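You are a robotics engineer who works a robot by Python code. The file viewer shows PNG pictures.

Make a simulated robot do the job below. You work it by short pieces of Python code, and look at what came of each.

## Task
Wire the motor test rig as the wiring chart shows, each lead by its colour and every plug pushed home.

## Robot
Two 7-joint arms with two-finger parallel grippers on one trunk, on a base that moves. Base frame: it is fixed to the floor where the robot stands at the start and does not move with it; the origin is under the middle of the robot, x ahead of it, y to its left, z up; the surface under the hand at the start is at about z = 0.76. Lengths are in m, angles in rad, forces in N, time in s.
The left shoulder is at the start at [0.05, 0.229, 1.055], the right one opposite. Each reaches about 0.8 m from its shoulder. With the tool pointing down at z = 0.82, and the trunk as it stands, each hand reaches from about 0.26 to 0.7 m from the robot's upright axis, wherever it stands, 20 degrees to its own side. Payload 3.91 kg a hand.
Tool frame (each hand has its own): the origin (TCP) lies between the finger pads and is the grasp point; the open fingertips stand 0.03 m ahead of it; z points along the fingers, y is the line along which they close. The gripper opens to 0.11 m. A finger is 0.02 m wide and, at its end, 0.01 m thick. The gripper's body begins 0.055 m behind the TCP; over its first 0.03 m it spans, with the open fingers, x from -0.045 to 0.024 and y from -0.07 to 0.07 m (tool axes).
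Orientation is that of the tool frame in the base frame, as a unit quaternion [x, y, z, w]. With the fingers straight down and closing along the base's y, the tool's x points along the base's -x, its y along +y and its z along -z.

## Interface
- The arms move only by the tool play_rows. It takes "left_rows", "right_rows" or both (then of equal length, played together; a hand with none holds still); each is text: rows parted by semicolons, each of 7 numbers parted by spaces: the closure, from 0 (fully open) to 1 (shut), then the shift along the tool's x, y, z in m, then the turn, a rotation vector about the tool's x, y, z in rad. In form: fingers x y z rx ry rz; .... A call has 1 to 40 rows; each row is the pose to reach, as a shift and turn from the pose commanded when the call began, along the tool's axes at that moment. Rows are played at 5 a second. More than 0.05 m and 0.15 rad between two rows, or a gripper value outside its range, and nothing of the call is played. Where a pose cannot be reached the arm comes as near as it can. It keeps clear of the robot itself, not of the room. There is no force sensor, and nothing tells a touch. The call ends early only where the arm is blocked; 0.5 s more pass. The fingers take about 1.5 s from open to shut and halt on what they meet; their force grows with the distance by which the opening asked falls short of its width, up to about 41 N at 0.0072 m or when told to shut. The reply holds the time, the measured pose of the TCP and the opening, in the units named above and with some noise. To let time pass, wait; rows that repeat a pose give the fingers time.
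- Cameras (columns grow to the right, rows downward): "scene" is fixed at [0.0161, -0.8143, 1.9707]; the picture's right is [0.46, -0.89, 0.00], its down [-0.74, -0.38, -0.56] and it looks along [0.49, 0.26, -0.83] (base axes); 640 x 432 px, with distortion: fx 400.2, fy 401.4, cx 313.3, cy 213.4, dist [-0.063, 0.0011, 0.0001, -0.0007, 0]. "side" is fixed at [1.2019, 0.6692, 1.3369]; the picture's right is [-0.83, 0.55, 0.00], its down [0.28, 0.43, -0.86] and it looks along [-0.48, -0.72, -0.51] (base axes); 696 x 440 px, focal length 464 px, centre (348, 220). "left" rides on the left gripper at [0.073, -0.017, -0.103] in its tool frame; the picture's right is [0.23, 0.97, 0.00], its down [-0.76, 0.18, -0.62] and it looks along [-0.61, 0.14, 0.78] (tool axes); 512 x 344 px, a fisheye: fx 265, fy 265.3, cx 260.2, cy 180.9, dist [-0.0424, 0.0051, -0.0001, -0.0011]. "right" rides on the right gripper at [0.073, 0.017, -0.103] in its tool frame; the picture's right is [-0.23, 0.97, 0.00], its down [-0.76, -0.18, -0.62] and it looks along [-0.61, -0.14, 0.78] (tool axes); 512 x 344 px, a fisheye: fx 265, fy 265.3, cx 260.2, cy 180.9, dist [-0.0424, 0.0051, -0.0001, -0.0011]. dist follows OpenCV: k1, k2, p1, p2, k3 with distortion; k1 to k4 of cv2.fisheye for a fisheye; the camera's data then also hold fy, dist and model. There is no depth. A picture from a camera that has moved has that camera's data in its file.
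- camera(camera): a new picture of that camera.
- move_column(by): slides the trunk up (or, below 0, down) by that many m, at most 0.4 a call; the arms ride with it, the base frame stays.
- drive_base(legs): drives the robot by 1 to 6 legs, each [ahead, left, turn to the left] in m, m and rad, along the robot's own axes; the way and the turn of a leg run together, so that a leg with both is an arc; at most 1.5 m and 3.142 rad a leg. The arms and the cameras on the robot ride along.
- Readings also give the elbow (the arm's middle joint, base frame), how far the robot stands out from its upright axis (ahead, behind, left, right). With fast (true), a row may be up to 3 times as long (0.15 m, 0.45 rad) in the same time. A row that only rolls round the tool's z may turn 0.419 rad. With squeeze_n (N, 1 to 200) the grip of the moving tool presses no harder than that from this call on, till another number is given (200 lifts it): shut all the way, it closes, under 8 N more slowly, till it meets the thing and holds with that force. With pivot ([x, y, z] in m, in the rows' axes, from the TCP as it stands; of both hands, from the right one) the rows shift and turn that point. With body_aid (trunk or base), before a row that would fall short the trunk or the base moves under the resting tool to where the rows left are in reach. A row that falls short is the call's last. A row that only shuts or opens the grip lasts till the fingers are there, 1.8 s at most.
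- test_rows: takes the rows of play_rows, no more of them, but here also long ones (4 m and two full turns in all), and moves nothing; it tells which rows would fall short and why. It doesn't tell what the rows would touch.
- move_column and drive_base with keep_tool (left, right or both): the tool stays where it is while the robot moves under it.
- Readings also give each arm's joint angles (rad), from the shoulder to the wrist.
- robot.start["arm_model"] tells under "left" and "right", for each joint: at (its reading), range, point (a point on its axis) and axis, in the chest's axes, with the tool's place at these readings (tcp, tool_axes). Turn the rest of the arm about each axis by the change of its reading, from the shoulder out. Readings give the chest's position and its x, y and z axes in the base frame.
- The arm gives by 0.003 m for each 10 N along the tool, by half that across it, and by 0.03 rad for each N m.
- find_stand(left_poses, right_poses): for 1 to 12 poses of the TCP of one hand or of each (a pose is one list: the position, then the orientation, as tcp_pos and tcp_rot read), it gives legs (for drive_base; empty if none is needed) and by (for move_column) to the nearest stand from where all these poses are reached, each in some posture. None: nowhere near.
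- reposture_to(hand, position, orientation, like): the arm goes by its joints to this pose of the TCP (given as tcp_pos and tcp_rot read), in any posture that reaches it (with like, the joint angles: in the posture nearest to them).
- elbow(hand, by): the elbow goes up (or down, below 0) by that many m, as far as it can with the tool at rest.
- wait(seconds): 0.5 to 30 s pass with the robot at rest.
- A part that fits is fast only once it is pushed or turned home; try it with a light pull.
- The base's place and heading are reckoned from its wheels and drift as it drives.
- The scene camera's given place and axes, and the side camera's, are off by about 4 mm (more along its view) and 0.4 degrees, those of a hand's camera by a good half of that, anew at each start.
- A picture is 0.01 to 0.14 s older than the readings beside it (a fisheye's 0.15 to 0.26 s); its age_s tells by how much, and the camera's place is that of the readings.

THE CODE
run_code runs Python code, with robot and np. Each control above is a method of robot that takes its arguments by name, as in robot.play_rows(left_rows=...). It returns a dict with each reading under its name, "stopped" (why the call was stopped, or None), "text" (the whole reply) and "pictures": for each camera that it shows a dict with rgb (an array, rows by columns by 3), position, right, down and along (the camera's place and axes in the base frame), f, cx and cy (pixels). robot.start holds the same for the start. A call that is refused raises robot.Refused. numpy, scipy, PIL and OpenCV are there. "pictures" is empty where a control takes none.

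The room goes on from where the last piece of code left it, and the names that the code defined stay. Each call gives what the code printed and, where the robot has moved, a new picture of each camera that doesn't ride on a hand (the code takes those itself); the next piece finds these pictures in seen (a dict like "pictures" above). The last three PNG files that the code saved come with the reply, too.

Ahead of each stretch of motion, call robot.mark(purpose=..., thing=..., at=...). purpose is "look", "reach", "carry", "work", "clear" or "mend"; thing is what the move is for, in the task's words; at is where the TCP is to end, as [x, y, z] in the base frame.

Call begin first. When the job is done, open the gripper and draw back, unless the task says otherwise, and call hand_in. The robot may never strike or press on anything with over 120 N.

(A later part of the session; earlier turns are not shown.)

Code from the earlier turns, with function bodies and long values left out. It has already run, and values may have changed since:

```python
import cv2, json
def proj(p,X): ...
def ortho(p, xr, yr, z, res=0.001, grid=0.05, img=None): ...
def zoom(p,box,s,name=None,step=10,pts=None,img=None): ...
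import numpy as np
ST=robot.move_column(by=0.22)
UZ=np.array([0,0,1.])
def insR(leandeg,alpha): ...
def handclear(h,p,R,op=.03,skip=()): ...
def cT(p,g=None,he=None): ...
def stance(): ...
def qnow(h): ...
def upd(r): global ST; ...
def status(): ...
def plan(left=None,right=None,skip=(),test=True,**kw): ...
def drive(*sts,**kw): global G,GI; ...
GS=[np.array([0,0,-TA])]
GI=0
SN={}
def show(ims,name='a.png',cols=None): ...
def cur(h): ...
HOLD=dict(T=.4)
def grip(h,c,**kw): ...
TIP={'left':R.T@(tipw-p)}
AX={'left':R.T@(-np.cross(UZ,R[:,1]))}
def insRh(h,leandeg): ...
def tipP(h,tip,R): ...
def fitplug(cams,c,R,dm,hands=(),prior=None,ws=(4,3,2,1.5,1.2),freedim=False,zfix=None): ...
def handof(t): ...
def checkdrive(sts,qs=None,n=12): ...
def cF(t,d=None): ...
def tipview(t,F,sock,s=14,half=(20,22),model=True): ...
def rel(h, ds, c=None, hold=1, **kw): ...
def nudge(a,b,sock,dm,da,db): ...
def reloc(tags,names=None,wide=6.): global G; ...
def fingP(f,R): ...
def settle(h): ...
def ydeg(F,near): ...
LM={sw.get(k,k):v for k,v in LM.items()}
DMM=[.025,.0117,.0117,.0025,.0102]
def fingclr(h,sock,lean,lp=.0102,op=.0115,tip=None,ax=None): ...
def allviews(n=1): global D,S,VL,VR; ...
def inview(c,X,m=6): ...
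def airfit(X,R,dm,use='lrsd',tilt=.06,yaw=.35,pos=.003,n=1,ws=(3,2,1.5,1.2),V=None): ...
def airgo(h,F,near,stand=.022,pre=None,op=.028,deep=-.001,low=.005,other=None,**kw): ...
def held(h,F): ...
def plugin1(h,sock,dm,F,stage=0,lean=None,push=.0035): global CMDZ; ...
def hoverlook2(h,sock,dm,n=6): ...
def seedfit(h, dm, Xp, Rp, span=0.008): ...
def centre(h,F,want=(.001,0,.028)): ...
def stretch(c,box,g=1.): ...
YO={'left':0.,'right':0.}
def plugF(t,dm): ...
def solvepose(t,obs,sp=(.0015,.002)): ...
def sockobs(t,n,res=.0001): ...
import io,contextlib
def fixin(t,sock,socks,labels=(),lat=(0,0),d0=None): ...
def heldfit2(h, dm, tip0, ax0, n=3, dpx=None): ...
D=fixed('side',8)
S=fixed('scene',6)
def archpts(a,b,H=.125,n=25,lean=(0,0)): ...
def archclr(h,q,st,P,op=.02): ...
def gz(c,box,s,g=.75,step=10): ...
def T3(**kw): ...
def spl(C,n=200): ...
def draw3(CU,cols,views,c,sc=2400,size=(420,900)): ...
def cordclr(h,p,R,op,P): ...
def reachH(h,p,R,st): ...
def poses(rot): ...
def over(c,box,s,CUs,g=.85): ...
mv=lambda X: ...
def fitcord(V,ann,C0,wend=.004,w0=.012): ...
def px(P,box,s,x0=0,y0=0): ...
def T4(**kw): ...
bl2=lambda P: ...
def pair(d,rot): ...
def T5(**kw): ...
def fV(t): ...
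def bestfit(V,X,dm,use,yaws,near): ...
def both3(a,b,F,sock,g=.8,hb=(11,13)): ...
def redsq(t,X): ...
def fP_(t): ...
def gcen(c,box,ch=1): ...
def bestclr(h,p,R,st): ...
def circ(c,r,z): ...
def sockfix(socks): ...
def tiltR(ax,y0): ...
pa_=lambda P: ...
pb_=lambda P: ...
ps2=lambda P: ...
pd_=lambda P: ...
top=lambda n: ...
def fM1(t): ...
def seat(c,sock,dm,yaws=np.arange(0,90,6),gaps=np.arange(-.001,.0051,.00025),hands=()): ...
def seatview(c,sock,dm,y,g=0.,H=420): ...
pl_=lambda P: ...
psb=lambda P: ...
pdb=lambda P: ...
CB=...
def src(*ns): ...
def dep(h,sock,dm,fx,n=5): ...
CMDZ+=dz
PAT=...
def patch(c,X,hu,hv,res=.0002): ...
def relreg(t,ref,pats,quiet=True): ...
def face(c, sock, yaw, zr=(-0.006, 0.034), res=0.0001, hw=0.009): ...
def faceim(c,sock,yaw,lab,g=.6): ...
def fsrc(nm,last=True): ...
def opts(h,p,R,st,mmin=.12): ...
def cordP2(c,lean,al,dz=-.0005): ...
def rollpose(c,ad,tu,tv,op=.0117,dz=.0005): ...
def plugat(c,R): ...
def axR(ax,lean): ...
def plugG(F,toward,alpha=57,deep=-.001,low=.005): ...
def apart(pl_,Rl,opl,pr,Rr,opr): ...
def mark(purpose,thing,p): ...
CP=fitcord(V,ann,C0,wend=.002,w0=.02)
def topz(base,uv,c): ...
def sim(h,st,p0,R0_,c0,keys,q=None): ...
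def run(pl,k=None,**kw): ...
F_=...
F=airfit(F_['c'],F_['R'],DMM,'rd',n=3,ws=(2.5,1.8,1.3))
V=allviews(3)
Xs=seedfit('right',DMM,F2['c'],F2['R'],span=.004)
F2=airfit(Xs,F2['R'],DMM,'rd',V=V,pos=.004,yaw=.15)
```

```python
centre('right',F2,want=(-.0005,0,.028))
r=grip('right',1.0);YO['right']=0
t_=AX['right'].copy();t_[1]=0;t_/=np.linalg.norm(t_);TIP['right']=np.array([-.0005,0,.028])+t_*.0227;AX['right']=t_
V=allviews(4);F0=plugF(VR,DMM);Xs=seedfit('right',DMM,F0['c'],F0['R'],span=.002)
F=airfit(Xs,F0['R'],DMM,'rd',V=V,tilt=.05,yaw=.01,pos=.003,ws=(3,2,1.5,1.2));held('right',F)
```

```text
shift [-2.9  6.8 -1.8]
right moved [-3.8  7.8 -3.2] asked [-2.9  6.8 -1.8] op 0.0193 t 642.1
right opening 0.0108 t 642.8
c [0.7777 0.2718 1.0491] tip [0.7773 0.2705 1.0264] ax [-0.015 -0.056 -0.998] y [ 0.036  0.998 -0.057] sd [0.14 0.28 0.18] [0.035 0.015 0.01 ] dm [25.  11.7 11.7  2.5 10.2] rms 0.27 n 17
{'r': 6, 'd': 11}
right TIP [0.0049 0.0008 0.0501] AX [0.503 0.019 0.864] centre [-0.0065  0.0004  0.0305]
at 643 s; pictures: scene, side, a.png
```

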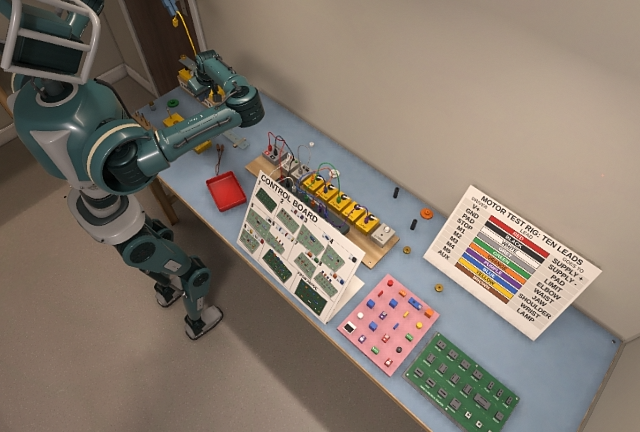

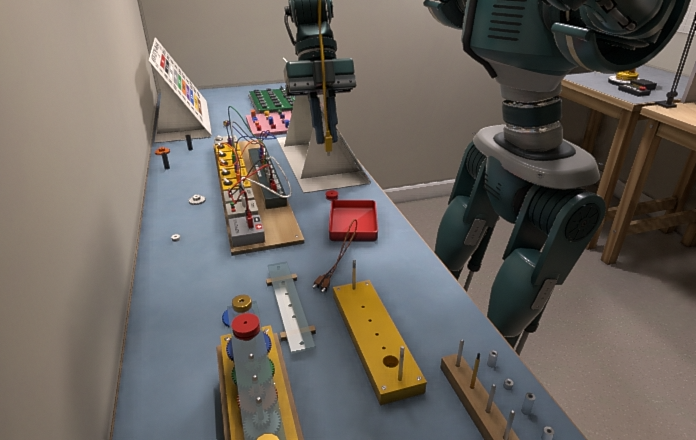

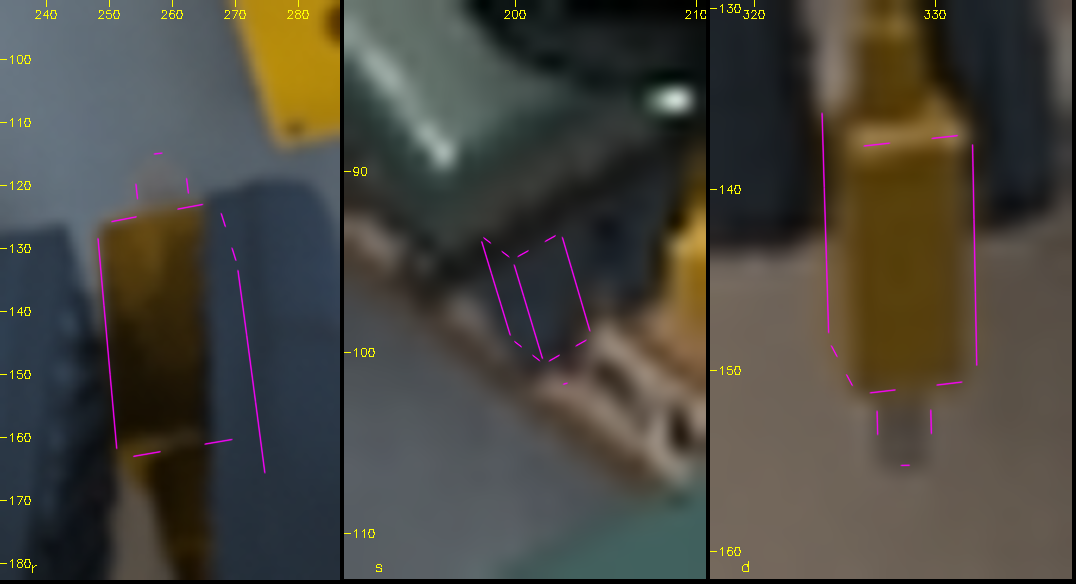

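```python
settle('right');SR=(.348,-.29,.08);checkdrive([SR]);st=SR+(1.268,)
for sock,ln in(('M5',-80),('M5',-90),('M5',-100),('wrist',-80),('wrist',-90),('wrist',-100)):
    R_=insRh('right',ln);pt=tipP('right',LM[sock]-UZ*.01,R_);print(sock,ln,bestclr('right',pt,R_,st),handclear('right',pt,R_,.012,skip=('driver','mods'))[:2],'purple',round(cordclr('right',pt,R_,.0117,CP),4),'blue',round(cordclr('right',pt,R_,.0117,CB),4),fingclr('right',sock,ln))
```

```text
drive worst (0.061, 'right hand', 'sign', np.float64(0.82))
M5 -80 (0.064, -2.38, 0.031) (np.float64(0.054060280440489675), 'board') purple -0.004 blue 0.0326 (9, None, 0)
M5 -90 (0.053, -2.4, 0.018) (np.float64(0.054060280440489675), 'board') purple -0.0007 blue 0.0334 (9, None, 0)
M5 -100 (0.04, -2.41, 0.01) (np.float64(0.054060280440489675), 'board') purple -0.0001 blue 0.0324 (9, None, 0)
wrist -80 (0.068, -2.27, 0.043) (np.float64(0.002004726036934811), 'knobs') purple -0.0047 blue 0.0822 (9, None, 0)
wrist -90 (0.072, -2.29, 0.044) (np.float64(0.0020430965459930037), 'knobs') purple -0.0016 blue 0.0774 (9, None, 0)
wrist -100 (0.071, -2.3, 0.042) (np.float64(0.0028805931837703885), 'knobs') purple -0.0033 blue 0.0666 (9, None, 0)
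at 643 s; pictures: none, as the robot has not moved
```

```python
THING='yellow lead, first plug to M5'
mark('carry',THING,tipP('right',LM['M5']+UZ*.0065,insRh('right',-82)))
r=drive(SR);print(r['stopped']);status()
V=allviews(4);reloc([VL,VR]);V=dict(l=cT(VL),r=cT(VR),s=S,d=D)
show([zoom(SN[VL],(100,0,420,230),2.6,None,50,[proj(V['l'],LM[n]) for n in LM if inview(V['l'],LM[n])]),zoom(SN[VR],(100,0,420,230),2.6,None,50,[proj(V['r'],LM[n]) for n in LM if inview(V['r'],LM[n])])],'a.png')
```

```text
legs [[-0.013, -0.488, 0.063]] now [ 0.351  -0.29    0.0888  1.2608]
None
t 647.9 stance [ 0.351  -0.29    0.0888  1.2608]
left p [ 0.7822 -0.1411  1.3657] z [ 0.032 -0.5   -0.865] x [-0.064  0.863 -0.501] op 0.0015 q [ 1.82  0.59 -1.02  1.47  2.04 -1.8  -0.45] armclr 0.299 sign
right p [ 0.7859 -0.2039  1.0743] z [-0.012  0.454 -0.891] x [ 0.039 -0.89  -0.454] op 0.0108 q [ 1.7   0.36 -1.78  1.71  1.78 -0.93 -0.24] armclr 0.172 sign
reloc moved [ 5.1 -3.7 -1.2] n 1 res [0.2]
at 648 s; pictures: scene, side, a.png
```

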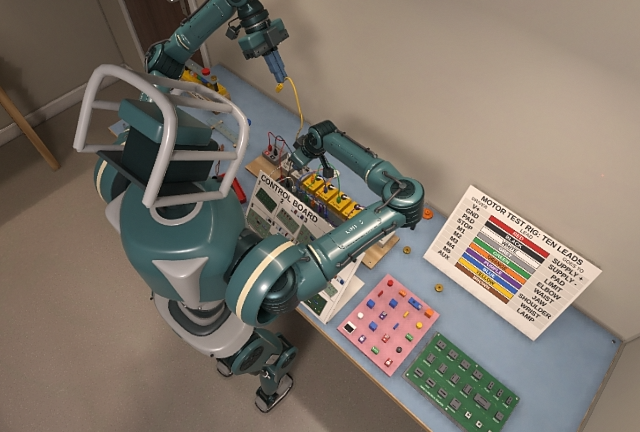

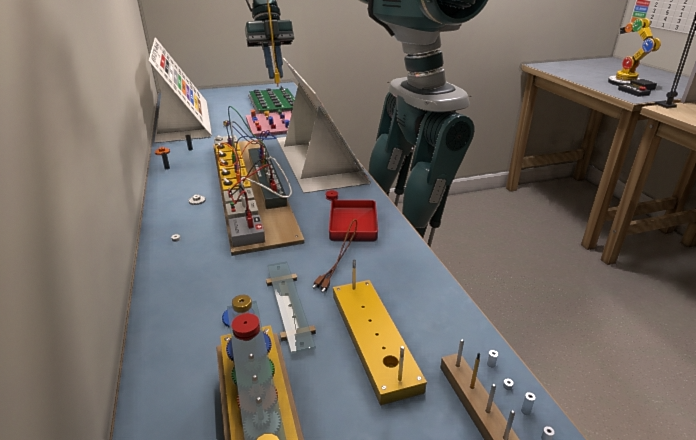

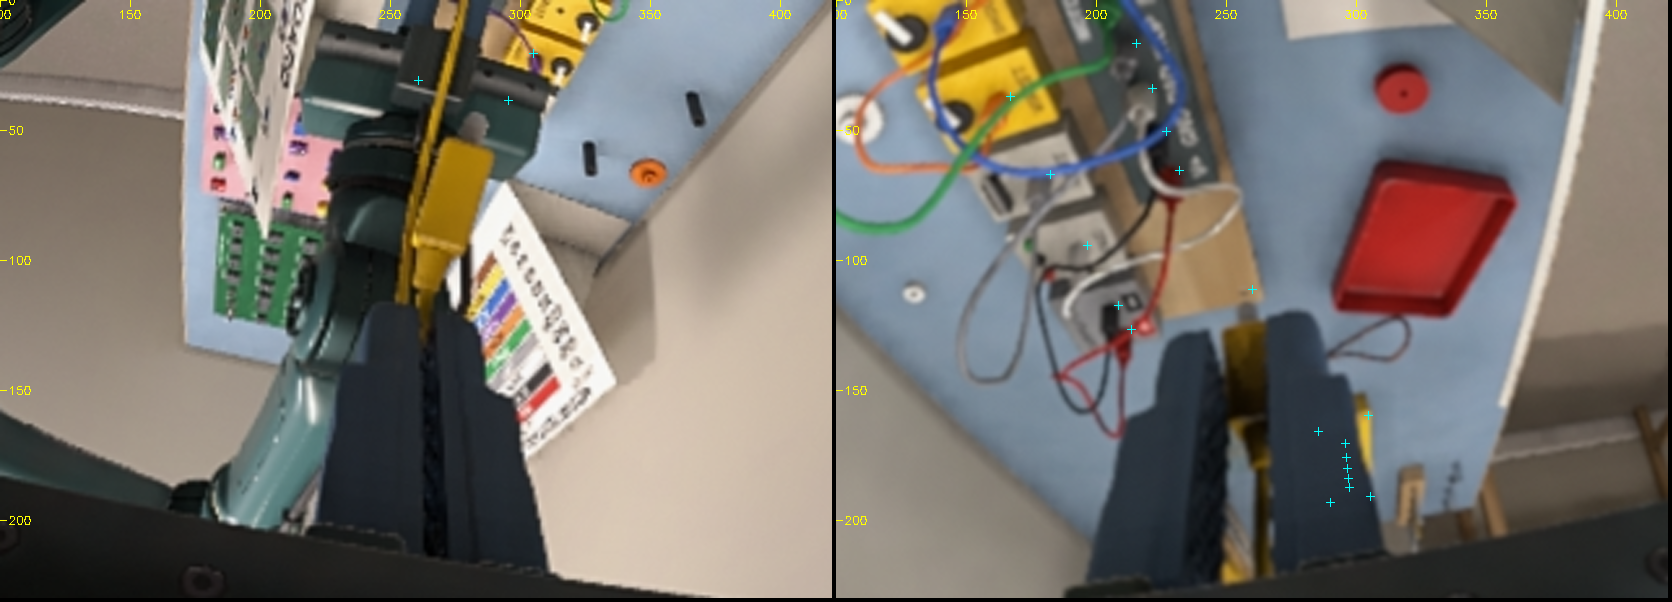

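```python
GS[GI]=GS[GI-1].copy();G=GS[GI];print(stance())
LEAN=-82;Ri=insRh('right',LEAN);Ro=insR(92,66)
t1=np.array([.842,-.372,.955])
kr=[dict(p=tipP('right',[.82,-.30,1.02],Ri),R=Ri,v=.14),dict(p=tipP('right',t1,Ri),v=.11),HOLD]
kl=[dict(p=fingP([.82,-.245,1.30],insR(91,62)),R=insR(91,62),v=.12),dict(p=fingP([.86,-.29,1.215],Ro),R=Ro,v=.125),HOLD]
pl=plan(left=kl,right=kr,test=True);assert max(pl[x]['ck']['err'] for x in pl)<.002
run(pl)
V=allviews(4);reloc([VL,VR]);V=dict(l=cT(VL),r=cT(VR),s=S,d=D)
show([zoom(SN[VL],(100,0,420,230),2.6,None,50,[proj(V['l'],LM[n]) for n in LM if inview(V['l'],LM[n])]),zoom(SN[VR],(100,0,420,230),2.6,None,50,[proj(V['r'],LM[n]) for n in LM if inview(V['r'],LM[n])])],'a.png')
```

```text
(np.float64(0.35103535678812925), np.float64(-0.2900356576637532), np.float64(0.08878993987559952), np.float64(1.2608))
left rows 14 err 0.0003 arm 0.222 sign row 10 hand 0.233 wall row 11 margin 0.20 j6 qend [ 1.7   0.21 -1.24  1.23  1.79 -1.59 -0.54]
right rows 14 err 0.0000 arm 0.140 sign row 11 hand 0.067 sign row 0 margin 0.77 j2 qend [ 1.49  0.82 -1.76  1.63  1.94 -0.99 -0.98]
arms apart 0.129 row 0; tips 0.255..0.294 end 0.258
test: every row is in reach
left off target [-2.2  0.5 -0.7] mm [-0.0039  0.0003 -0.0015] q [ 1.69  0.22 -1.24  1.24  1.8  -1.58 -0.54] op 0.0015
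right off target [ 0.3 -0.4 -1.4] mm [-0.0025  0.0021 -0.0035] q [ 1.47  0.81 -1.74  1.61  1.94 -1.   -0.98] op 0.0108
reloc moved [ 0.9 -3.4  1.7] n 2 res [0.9 0.2]
at 651 s; pictures: scene, side, a.png
```

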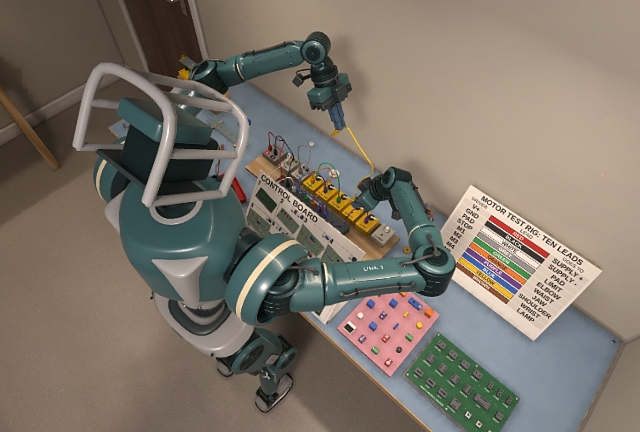

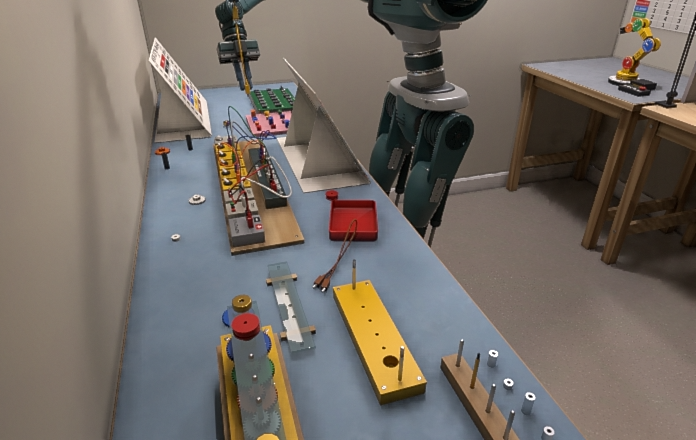

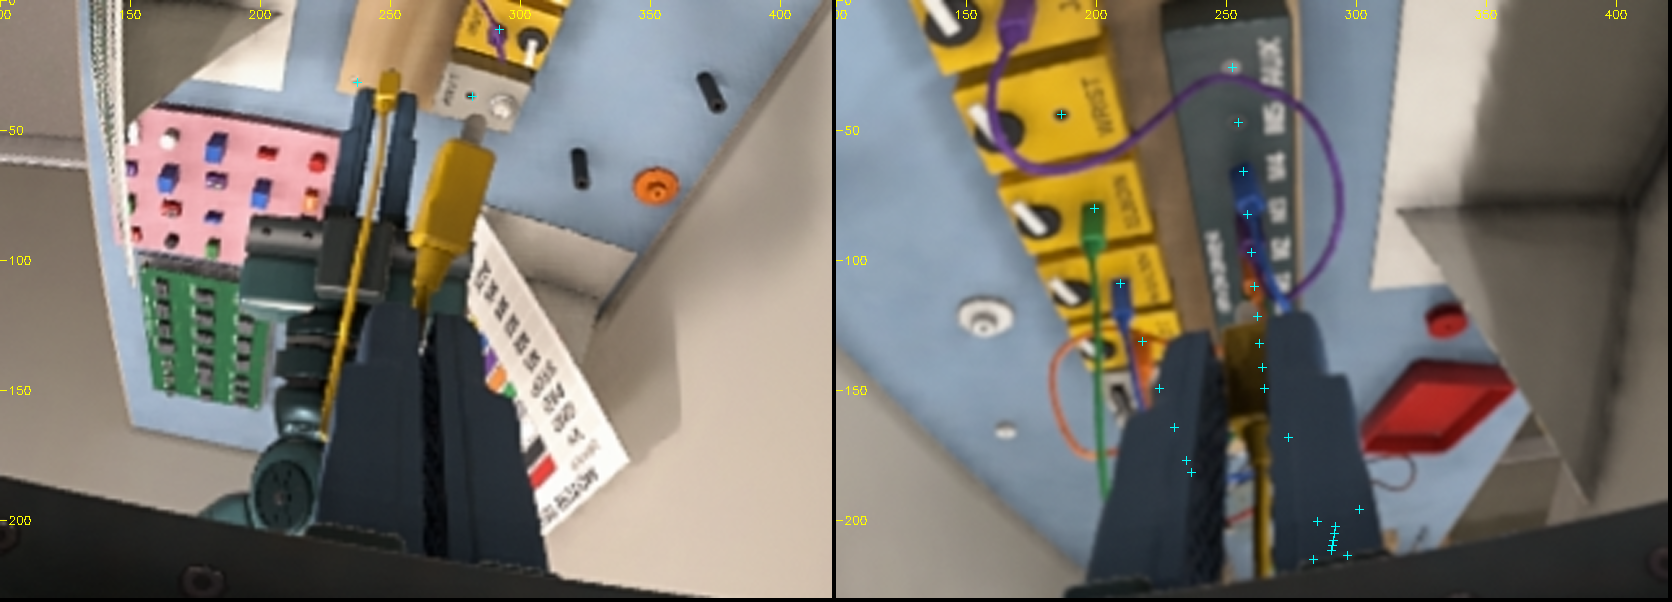

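```python
s_=LM['M5'];Ro=insR(92,72);fo=np.array([.875,-.235,1.065])
kr=[dict(p=tipP('right',s_+[.002,-.016,.08],Ri),v=.09),dict(p=tipP('right',s_+UZ*.028,Ri),v=.08),dict(p=tipP('right',s_+UZ*.007,Ri),v=.035),HOLD]
kl=[dict(p=fingP(fo+[-.006,-.02,.072],insR(92,70)),R=insR(92,70),v=.08),dict(p=fingP(fo,Ro),R=Ro,v=.065),HOLD]
pl=plan(left=kl,right=kr,test=True,skip=('driver',))
print([round(cordclr('right',p,R,.0117,CP),3) for p,R,c in pl['right']['tl']])
```

```text
left rows 17 err 0.0001 arm 0.185 sign row 13 hand 0.145 sign row 14 margin 0.43 j6 qend [ 1.48  0.34 -1.39  1.33  1.64 -1.44 -0.65]
right rows 17 err 0.0001 arm 0.041 sign row 13 hand 0.051 mods row 14 margin 0.75 j3 qend [ 1.21  0.54 -1.81  1.34  1.84 -0.75 -1.03]
arms apart 0.145 row 8; tips 0.254..0.262 end 0.254
test: every row is in reach
[np.float64(0.098), np.float64(0.091), np.float64(0.079), np.float64(0.068), np.float64(0.057), np.float64(0.048), np.float64(0.033), np.float64(0.021), np.float64(0.017), np.float64(0.016), np.float64(0.015), np.float64(0.011), np.float64(0.009), np.float64(0.008), np.float64(0.008), np.float64(0.008), np.float64(0.008)]
at 651 s; pictures: scene, side
```

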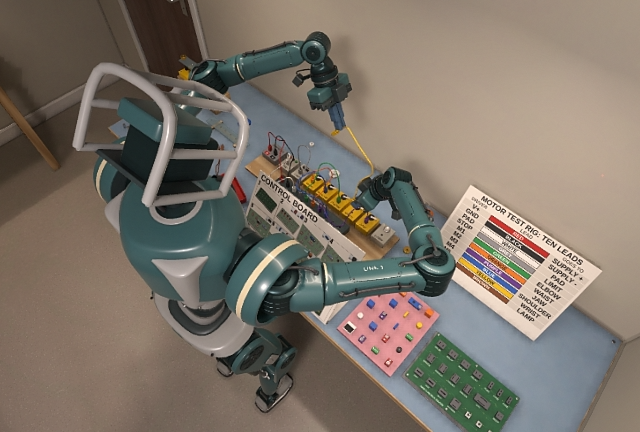

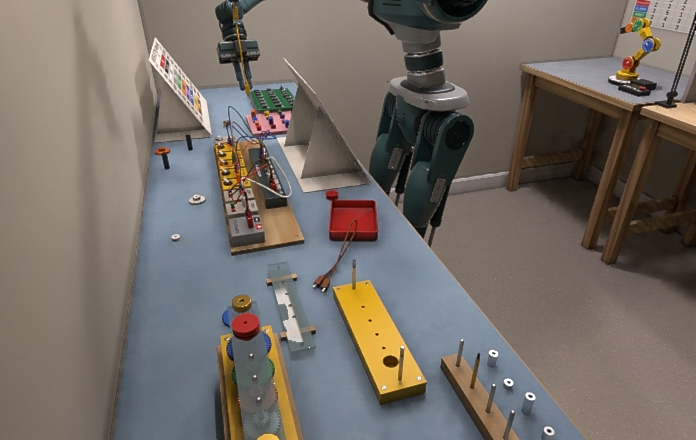

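```python
r=upd(robot.elbow(hand='right',by=.035));print(qnow('right'))
pl=plan(left=kl,right=kr,test=False,skip=('driver',));assert max(pl[x]['ck']['err'] for x in pl)<.002
run(pl)
a,b,F=hoverlook2('right','M5',DMM)
```

```text
[ 1.646  0.778 -1.981  1.618  2.093 -0.888 -1.044]
left rows 17 err 0.0001 arm 0.185 sign row 13 hand 0.145 sign row 14 margin 0.43 j6 qend [ 1.49  0.34 -1.39  1.33  1.65 -1.45 -0.65]
right rows 17 err 0.0002 arm 0.055 sign row 13 hand 0.051 mods row 14 margin 0.54 j3 qend [ 1.34  0.5  -2.02  1.35  2.03 -0.64 -1.09]
arms apart 0.145 row 6; tips 0.254..0.262 end 0.254
left off target [ 1.7 -0.3  1.2] mm [ 0.0031 -0.0033  0.    ] q [ 1.48  0.34 -1.37  1.32  1.63 -1.46 -0.65] op 0.0015
right off target [ 0.5 -0.7  1.1] mm [ 0.0004 -0.0011 -0.0003] q [ 1.35  0.5  -2.02  1.35  2.04 -0.64 -1.09] op 0.0108
R558 fix [-1.2  0.8 -0.8  0.   0.7 -0.3] {'wrist': 0.03, 'AUX': 0.03}
R558 socket seen - marked px [ 0.05 -0.36] pk 28 at [254. 107.]
L558 fix [0. 0. 0. 0. 0. 0.] {}
L558 socket seen - marked px [-2.95 -0.92] pk 28 at [231.  36.]
tip-socket mm [-0.72  0.01  7.35] ax [-0.001 -0.002 -1.   ] arm clr [0.182, 0.057]
at 656 s; pictures: scene, side, a.png, b.png
```

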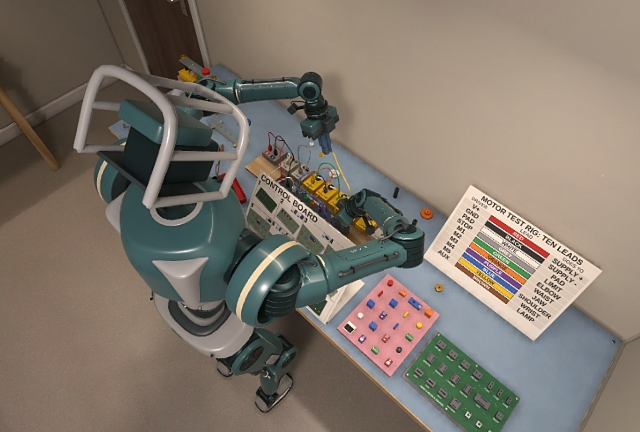

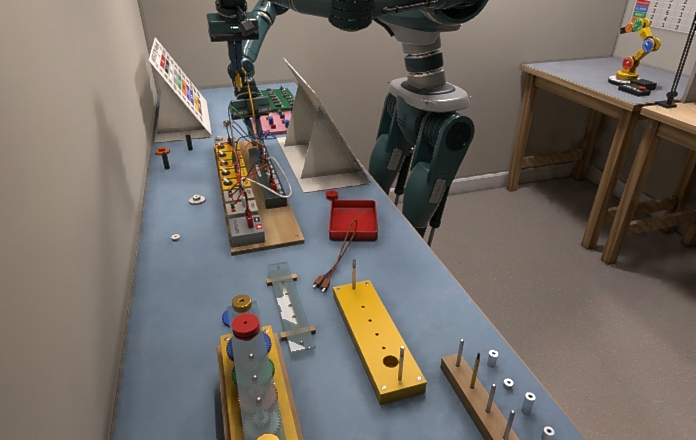

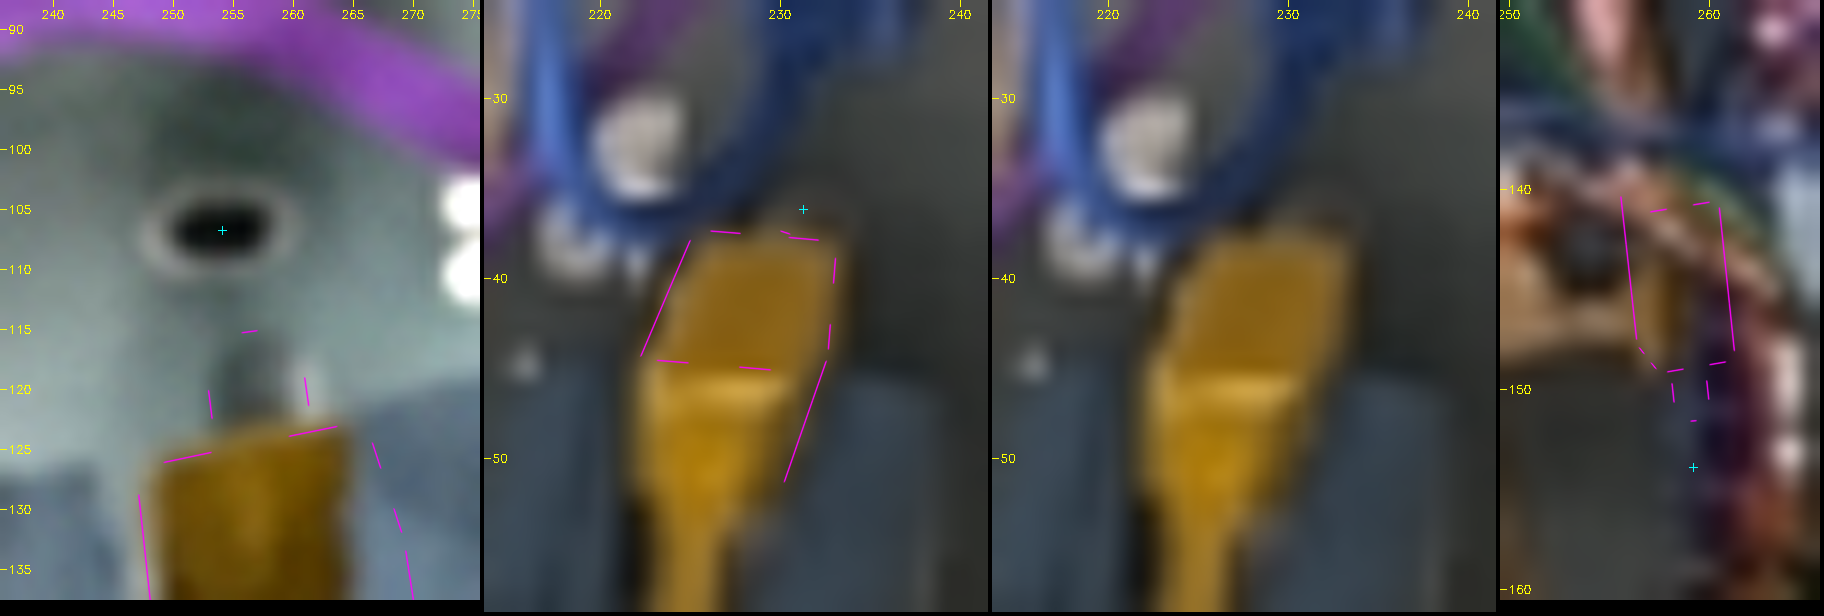

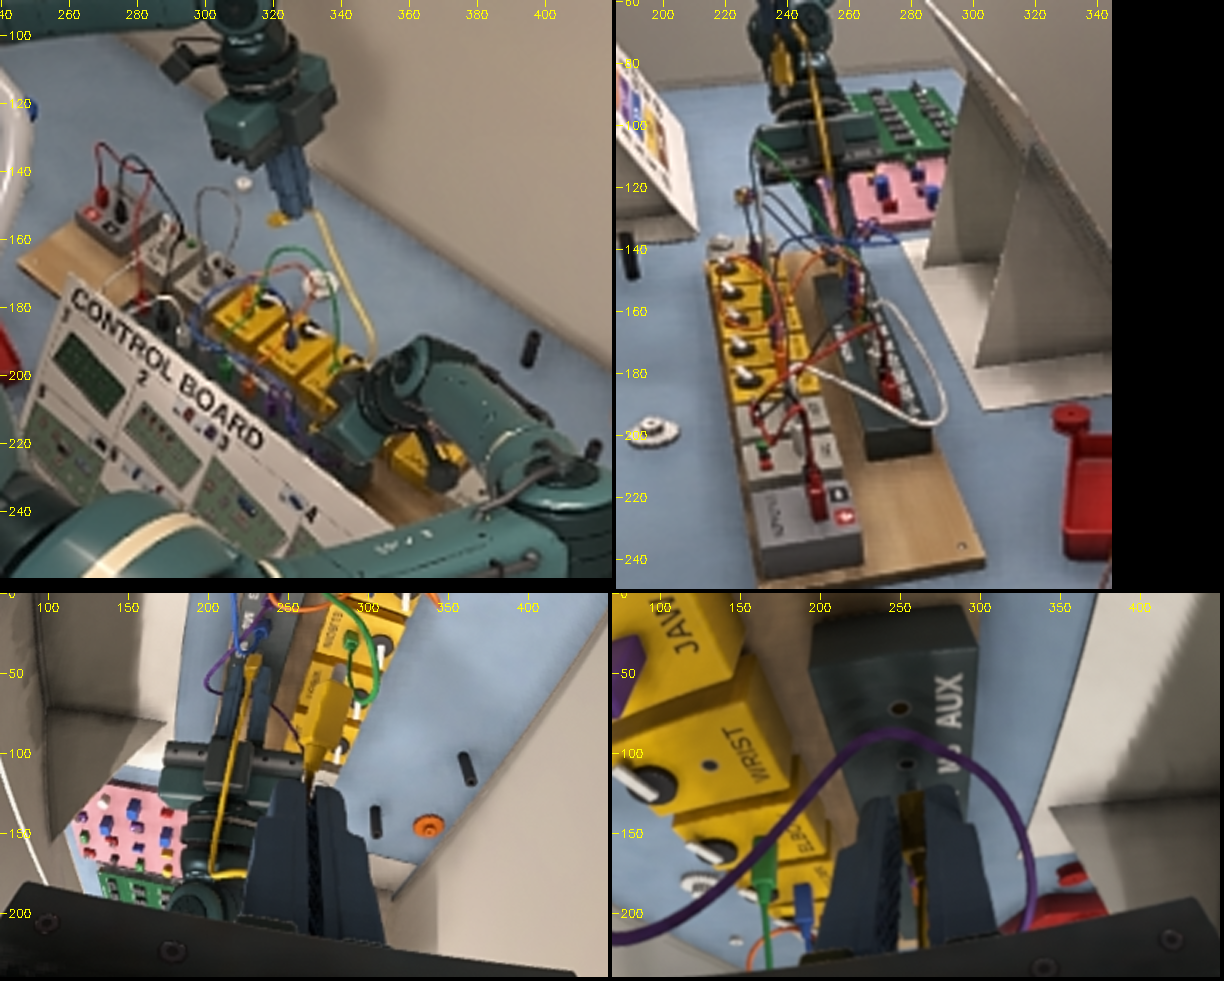

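```python
for it in range(2):
    with contextlib.redirect_stdout(io.StringIO()) as o: solvepose(a,[sockobs(a,n) for n in('M5','wrist','AUX')])
print(o.getvalue())
def labreg(t,pats,ref='R526',search=.004,blur=.0007,sig=.12,mins=.75):
    res=.0002
    for it in range(2):
        ob=[];msg=[]
        for n in pats:
            X,hu,hv=PAT[n];A=cv2.GaussianBlur(patch(cF(ref),X,hu,hv),(0,0),blur/res);B=patch(cF(t),X,hu+search,hv+search)
            m=cv2.matchTemplate(B,A,cv2.TM_CCOEFF_NORMED);i,j=np.unravel_index(m.argmax(),m.shape)
            d=np.array([search-i*res,search-j*res,0]);msg.append((n,(d[:2]*1e3).round(1).tolist(),round(float(m.max()),2)))
            if m.max()<mins or min(i,j)==0 or i==m.shape[0]-1 or j==m.shape[1]-1: continue
            ob.append((X,proj(cF(t),X+d),sig))
        print(msg)
        if ob: solvepose(t,ob)
SN[b]['dp']=np.zeros(6)
show([ortho(cF(b),(.80,.95),(-.38,-.24),.802,.0002,.02),ortho(cF('R526'),(.80,.95),(-.38,-.24),.802,.0002,.02)],'b.png')
labreg(b,['ELl','WRl'])
F=plugF(a,DMM);both3(a,b,F,'M5')
```

```text
R558 M5 socket off mm [-0.01 -0.04]
R558 wrist socket off mm [0.03 0.03]
R558 AUX socket off mm [-0.    0.01]
R558 [-1.2  0.9 -0.8  0.3  0.7 -0.3] [[-0.01, 0.04], [0.02, -0.03], [-0.0, -0.01]]

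[('ELl', [0.4, -1.0], 0.87), ('WRl', [0.0, -1.6], 0.7)]
L558 [-0.3  0.7 -0.3  0.4  0.2 -0. ] [[-0.0, -0.01]]
[('ELl', [0.0, 0.0], 0.87), ('WRl', [-0.4, -0.4], 0.7)]
L558 [-0.3  0.7 -0.3  0.4  0.2 -0. ] [[-0.0, -0.01]]
tip-socket [-0.72  0.07  7.34]
at 656 s; pictures: b.png, a.png
```

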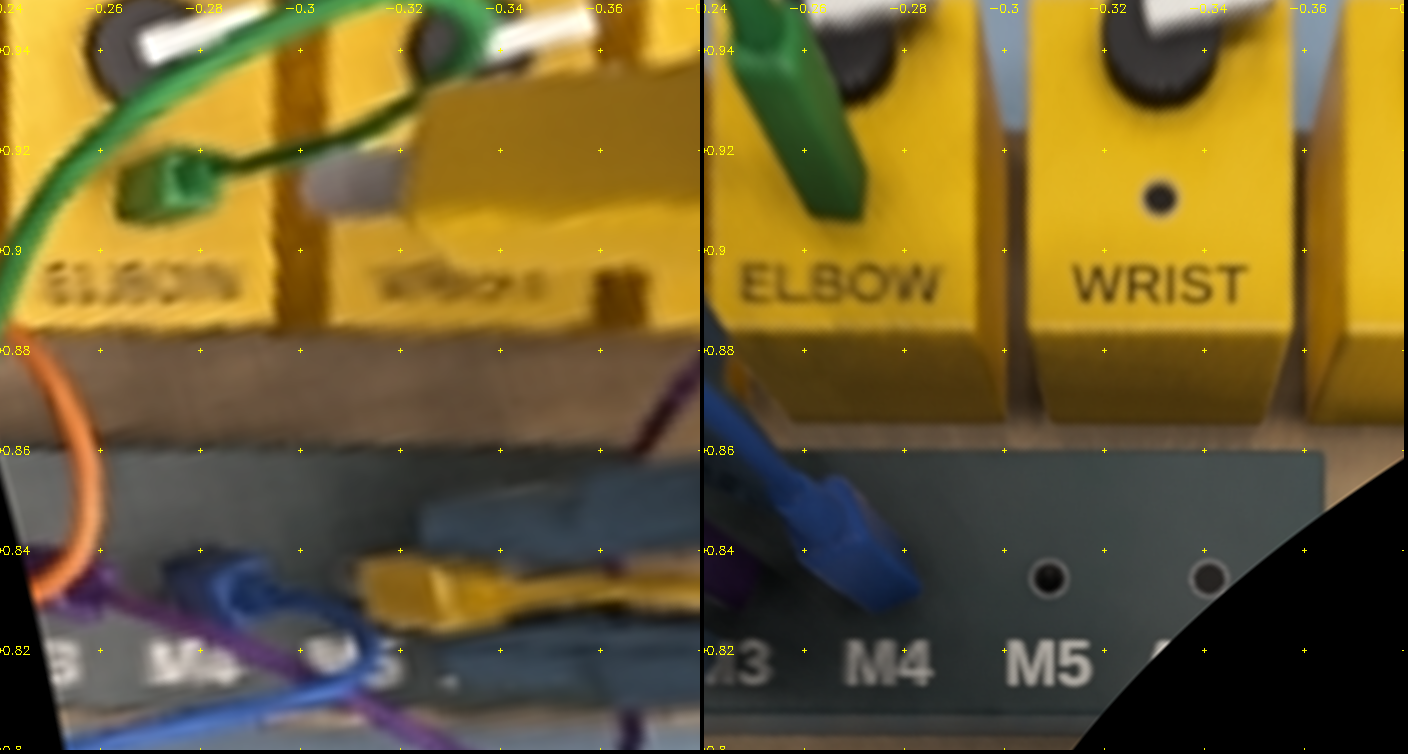

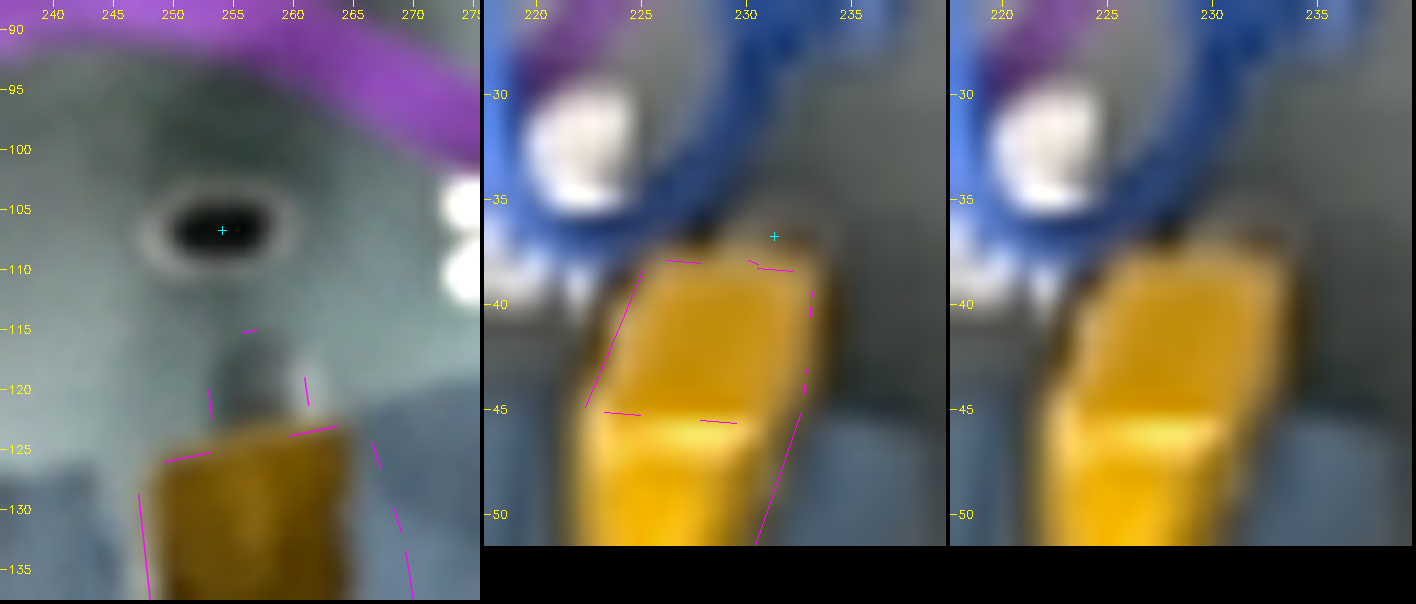

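```python
F=nudge(a,b,'M5',DMM,np.array([.3,0]),np.array([.1,0]))
a,F,ok=plugin1('right','M5',DMM,F,stage=0,fix=sockfix(['wrist','AUX']),push=.0045)
```

```text
shift [-0.02  0.03 -0.  ] [array([-0.27,  0.02]), array([-0.11, -0.02])] tip-socket [-0.74  0.1   7.33]
right moved [ 0.3  1.1 -8. ] asked [  0.7  -0.1 -12.8] op 0.0108 t 657.2
R559 wrist socket off mm [-0.   -0.02] | R559 AUX socket off mm [0.   0.01] | R559 [-2.1 -0.2 -0.7  0.  -0.1  0.2] [[0.01, 0.01], [0.0, -0.02]]
entered tip-socket mm [-1.24  0.52 -0.42] ax [ 0.     0.007 -1.   ]
NOT IN
at 657 s; pictures: scene, side, a.png
```

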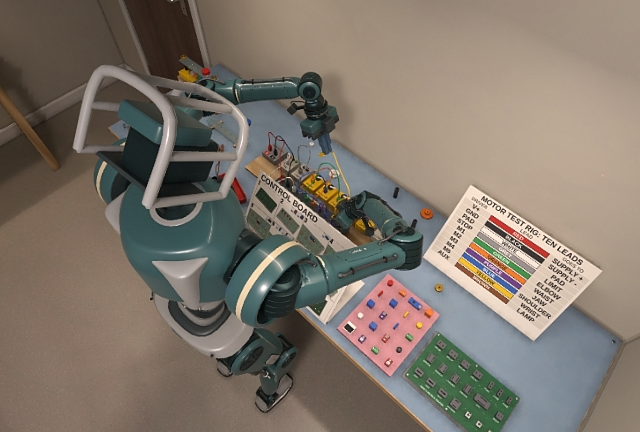

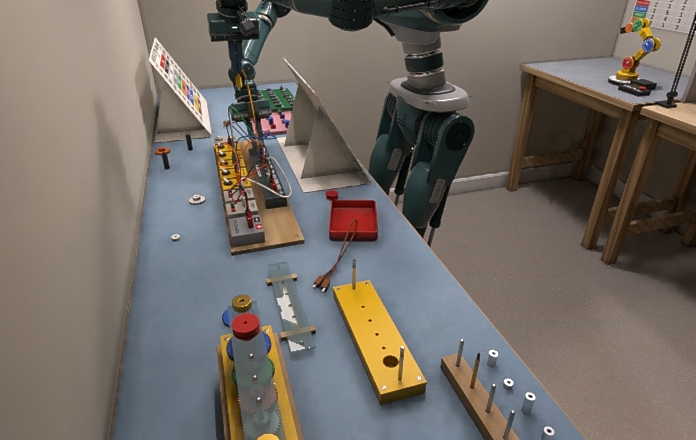

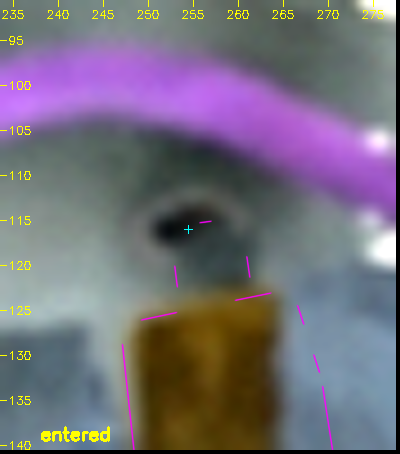

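```python
PURP='mend';mark('mend',THING,cur('right')[0]-UZ*.01)
lat=np.array([.0012,-.0003,0])
rel('right',[UZ*.003,UZ*.006+lat*.5,UZ*.0065+lat],hold=2);CMDZ+=.0065
fx=sockfix(['wrist','AUX'])
t,F,e=dep('right','M5',DMM,fx)
show([tipview(t,F,'M5',12,(20,25))])
```

```text
right moved [-0.2  0.2  1.6] asked [ 1.2 -0.3  6.5] op 0.0108 t 658.3
R560 tip [-0.21  0.54  0.91] cmd 1.0 force ~-0 N
at 658 s; pictures: scene, side, a.png
```

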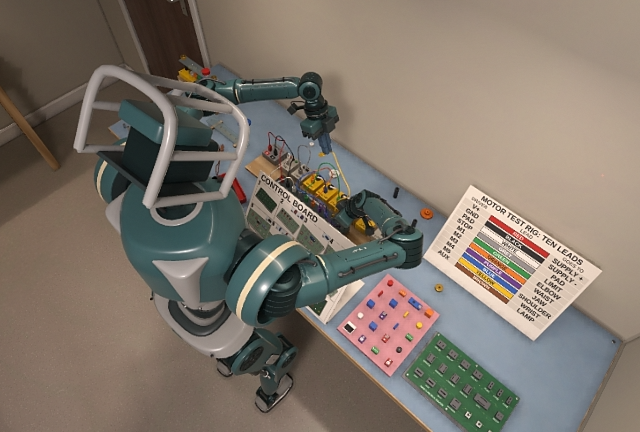

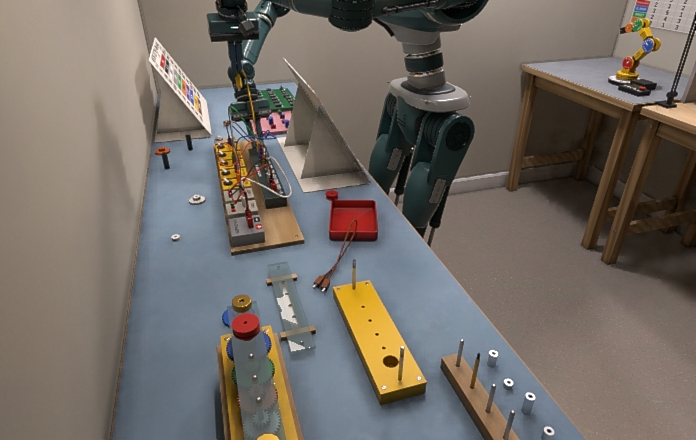

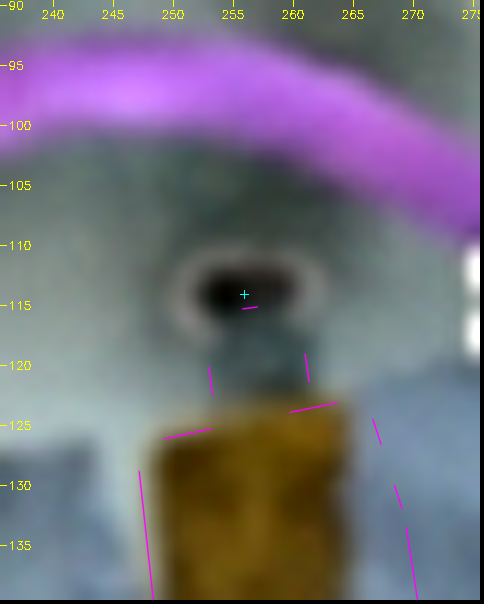

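```python
lat=np.array([.0005,-.0006,0])
rel('right',[lat,lat-UZ*.0012,lat-UZ*.0038,lat-UZ*.0064],hold=2);CMDZ=-.0055
t,F,e=dep('right','M5',DMM,fx)
PURP=None
if e[2]<-.0022 and np.hypot(e[0],e[1])<.0012: a,F,ok=plugin1('right','M5',DMM,F,stage=1,fix=fx,push=.0045)
else: show([tipview(t,F,'M5',12,(20,25))])
```

```text
right moved [-0.1 -1.7 -5.1] asked [ 0.5 -0.6 -6.4] op 0.0108 t 659.6
R561 tip [ 0.29 -1.28 -3.11] cmd -5.5 force ~8 N
at 660 s; pictures: scene, side, a.png
```

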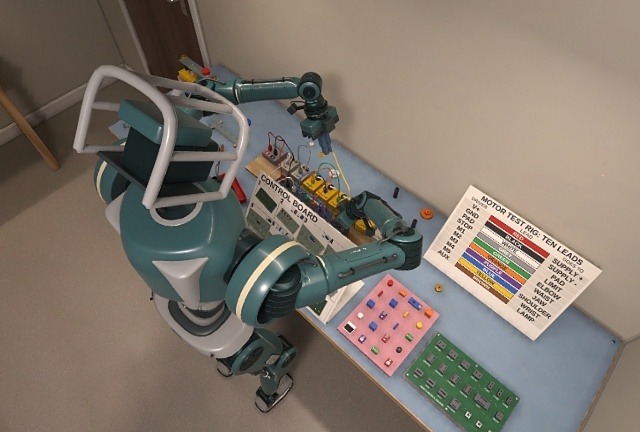

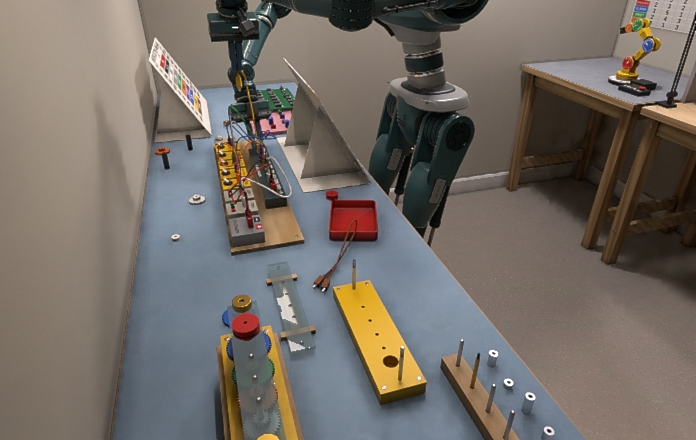

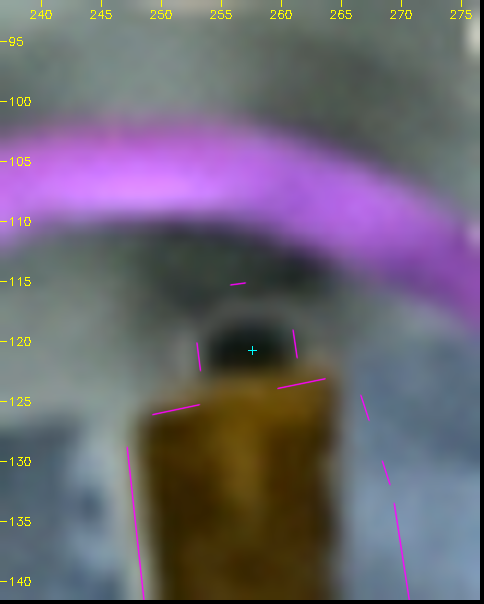

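```python
F['tip']=F['tip']+[0,.0006,0]
a,F,ok=plugin1('right','M5',DMM,F,stage=1,fix=fx,push=.0045)
```

```text
right moved [ 1.7  0.6 -5. ] asked [ -0.1   0.3 -11.6] op 0.0108 t 660.9
R562 wrist socket off mm [0. 0.] | R562 AUX socket off mm [0. 0.] | R562 [-1.7 -0.6 -0.8 -0.   0.2 -0.1] [[-0.0, -0.0], [0.01, -0.0]]
home tip-socket mm [ 0.32 -0.86 -9.01] ax [-0.004  0.005 -1.   ]
NOT HOME
at 661 s; pictures: scene, side, a.png
```

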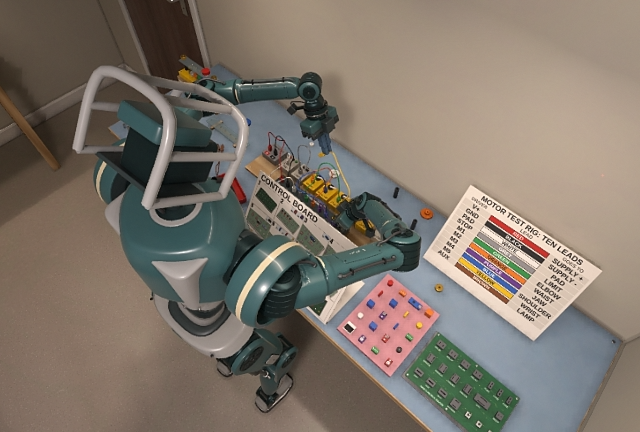

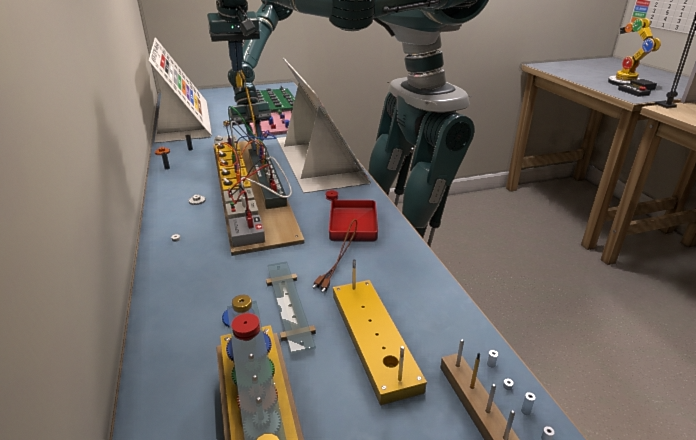

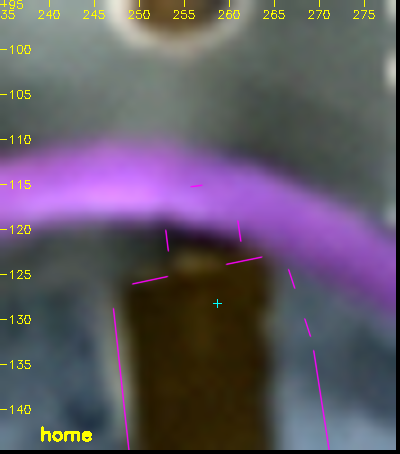

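```python
def fullreg(t,socks,labs=(),pats=(),sp=(.002,.004)):
    for it in range(2):
        with contextlib.redirect_stdout(io.StringIO()) as o:
            ob=[sockobs(t,n) for n in socks]
            for n in pats:
                X,hu,hv=PAT[n];A=patch(cF('R526'),X,hu,hv);B=patch(cF(t),X,hu+.002,hv+.002);m=cv2.matchTemplate(B,A,cv2.TM_CCOEFF_NORMED);i,j=np.unravel_index(m.argmax(),m.shape)
                if m.max()>.75 and 0<i<m.shape[0]-1 and 0<j<m.shape[1]-1: ob.append((X,proj(cF(t),X+[.002-i*.0002,.002-j*.0002,0]),.2));print(n,round(float(m.max()),2))
            solvepose(t,ob,sp=sp)
    print(o.getvalue().replace('\n',' | '))
for t in('R560','R561',a):
    fullreg(t,['wrist','AUX'],pats=['WRl','ELl']);print(((plugF(t,DMM)['tip']-LM['M5'])*1e3).round(2))
show([faceim(cF(t),'M5',-82,t) for t in('R561',a)]+[zoom(stretch(cF(a),(235,105,280,170),.6),(235,105,280,170),9,None,5),zoom(SN[a],(100,0,400,220),2.7,None,50)])
```

```text
R560 wrist socket off mm [0.01 0.06] | R560 AUX socket off mm [-0.    0.03] | WRl 0.89 | R560 [-0.8  0.1 -0.8  0.3 -0.4  0.7] [[-0.04, -0.07], [-0.01, -0.03], [0.11, 0.18]] | 
[-0.23  0.57  0.91]
R561 wrist socket off mm [0.   0.06] | R561 AUX socket off mm [-0.    0.02] | WRl 0.87 | R561 [-0.1 -0.2  0.2  0.2 -0.6  0.2] [[-0.05, -0.07], [-0.01, -0.03], [0.11, 0.18]] | 
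[ 0.28 -1.24 -3.12]
R562 wrist socket off mm [0.01 0.07] | R562 AUX socket off mm [-0.    0.02] | WRl 0.85 | R562 [-1.7 -0.5 -0.8  0.2 -0.2  0.2] [[-0.05, -0.07], [-0.01, -0.03], [0.12, 0.17]] | 
[ 0.31 -0.82 -9.02]
at 661 s; pictures: a.png
```

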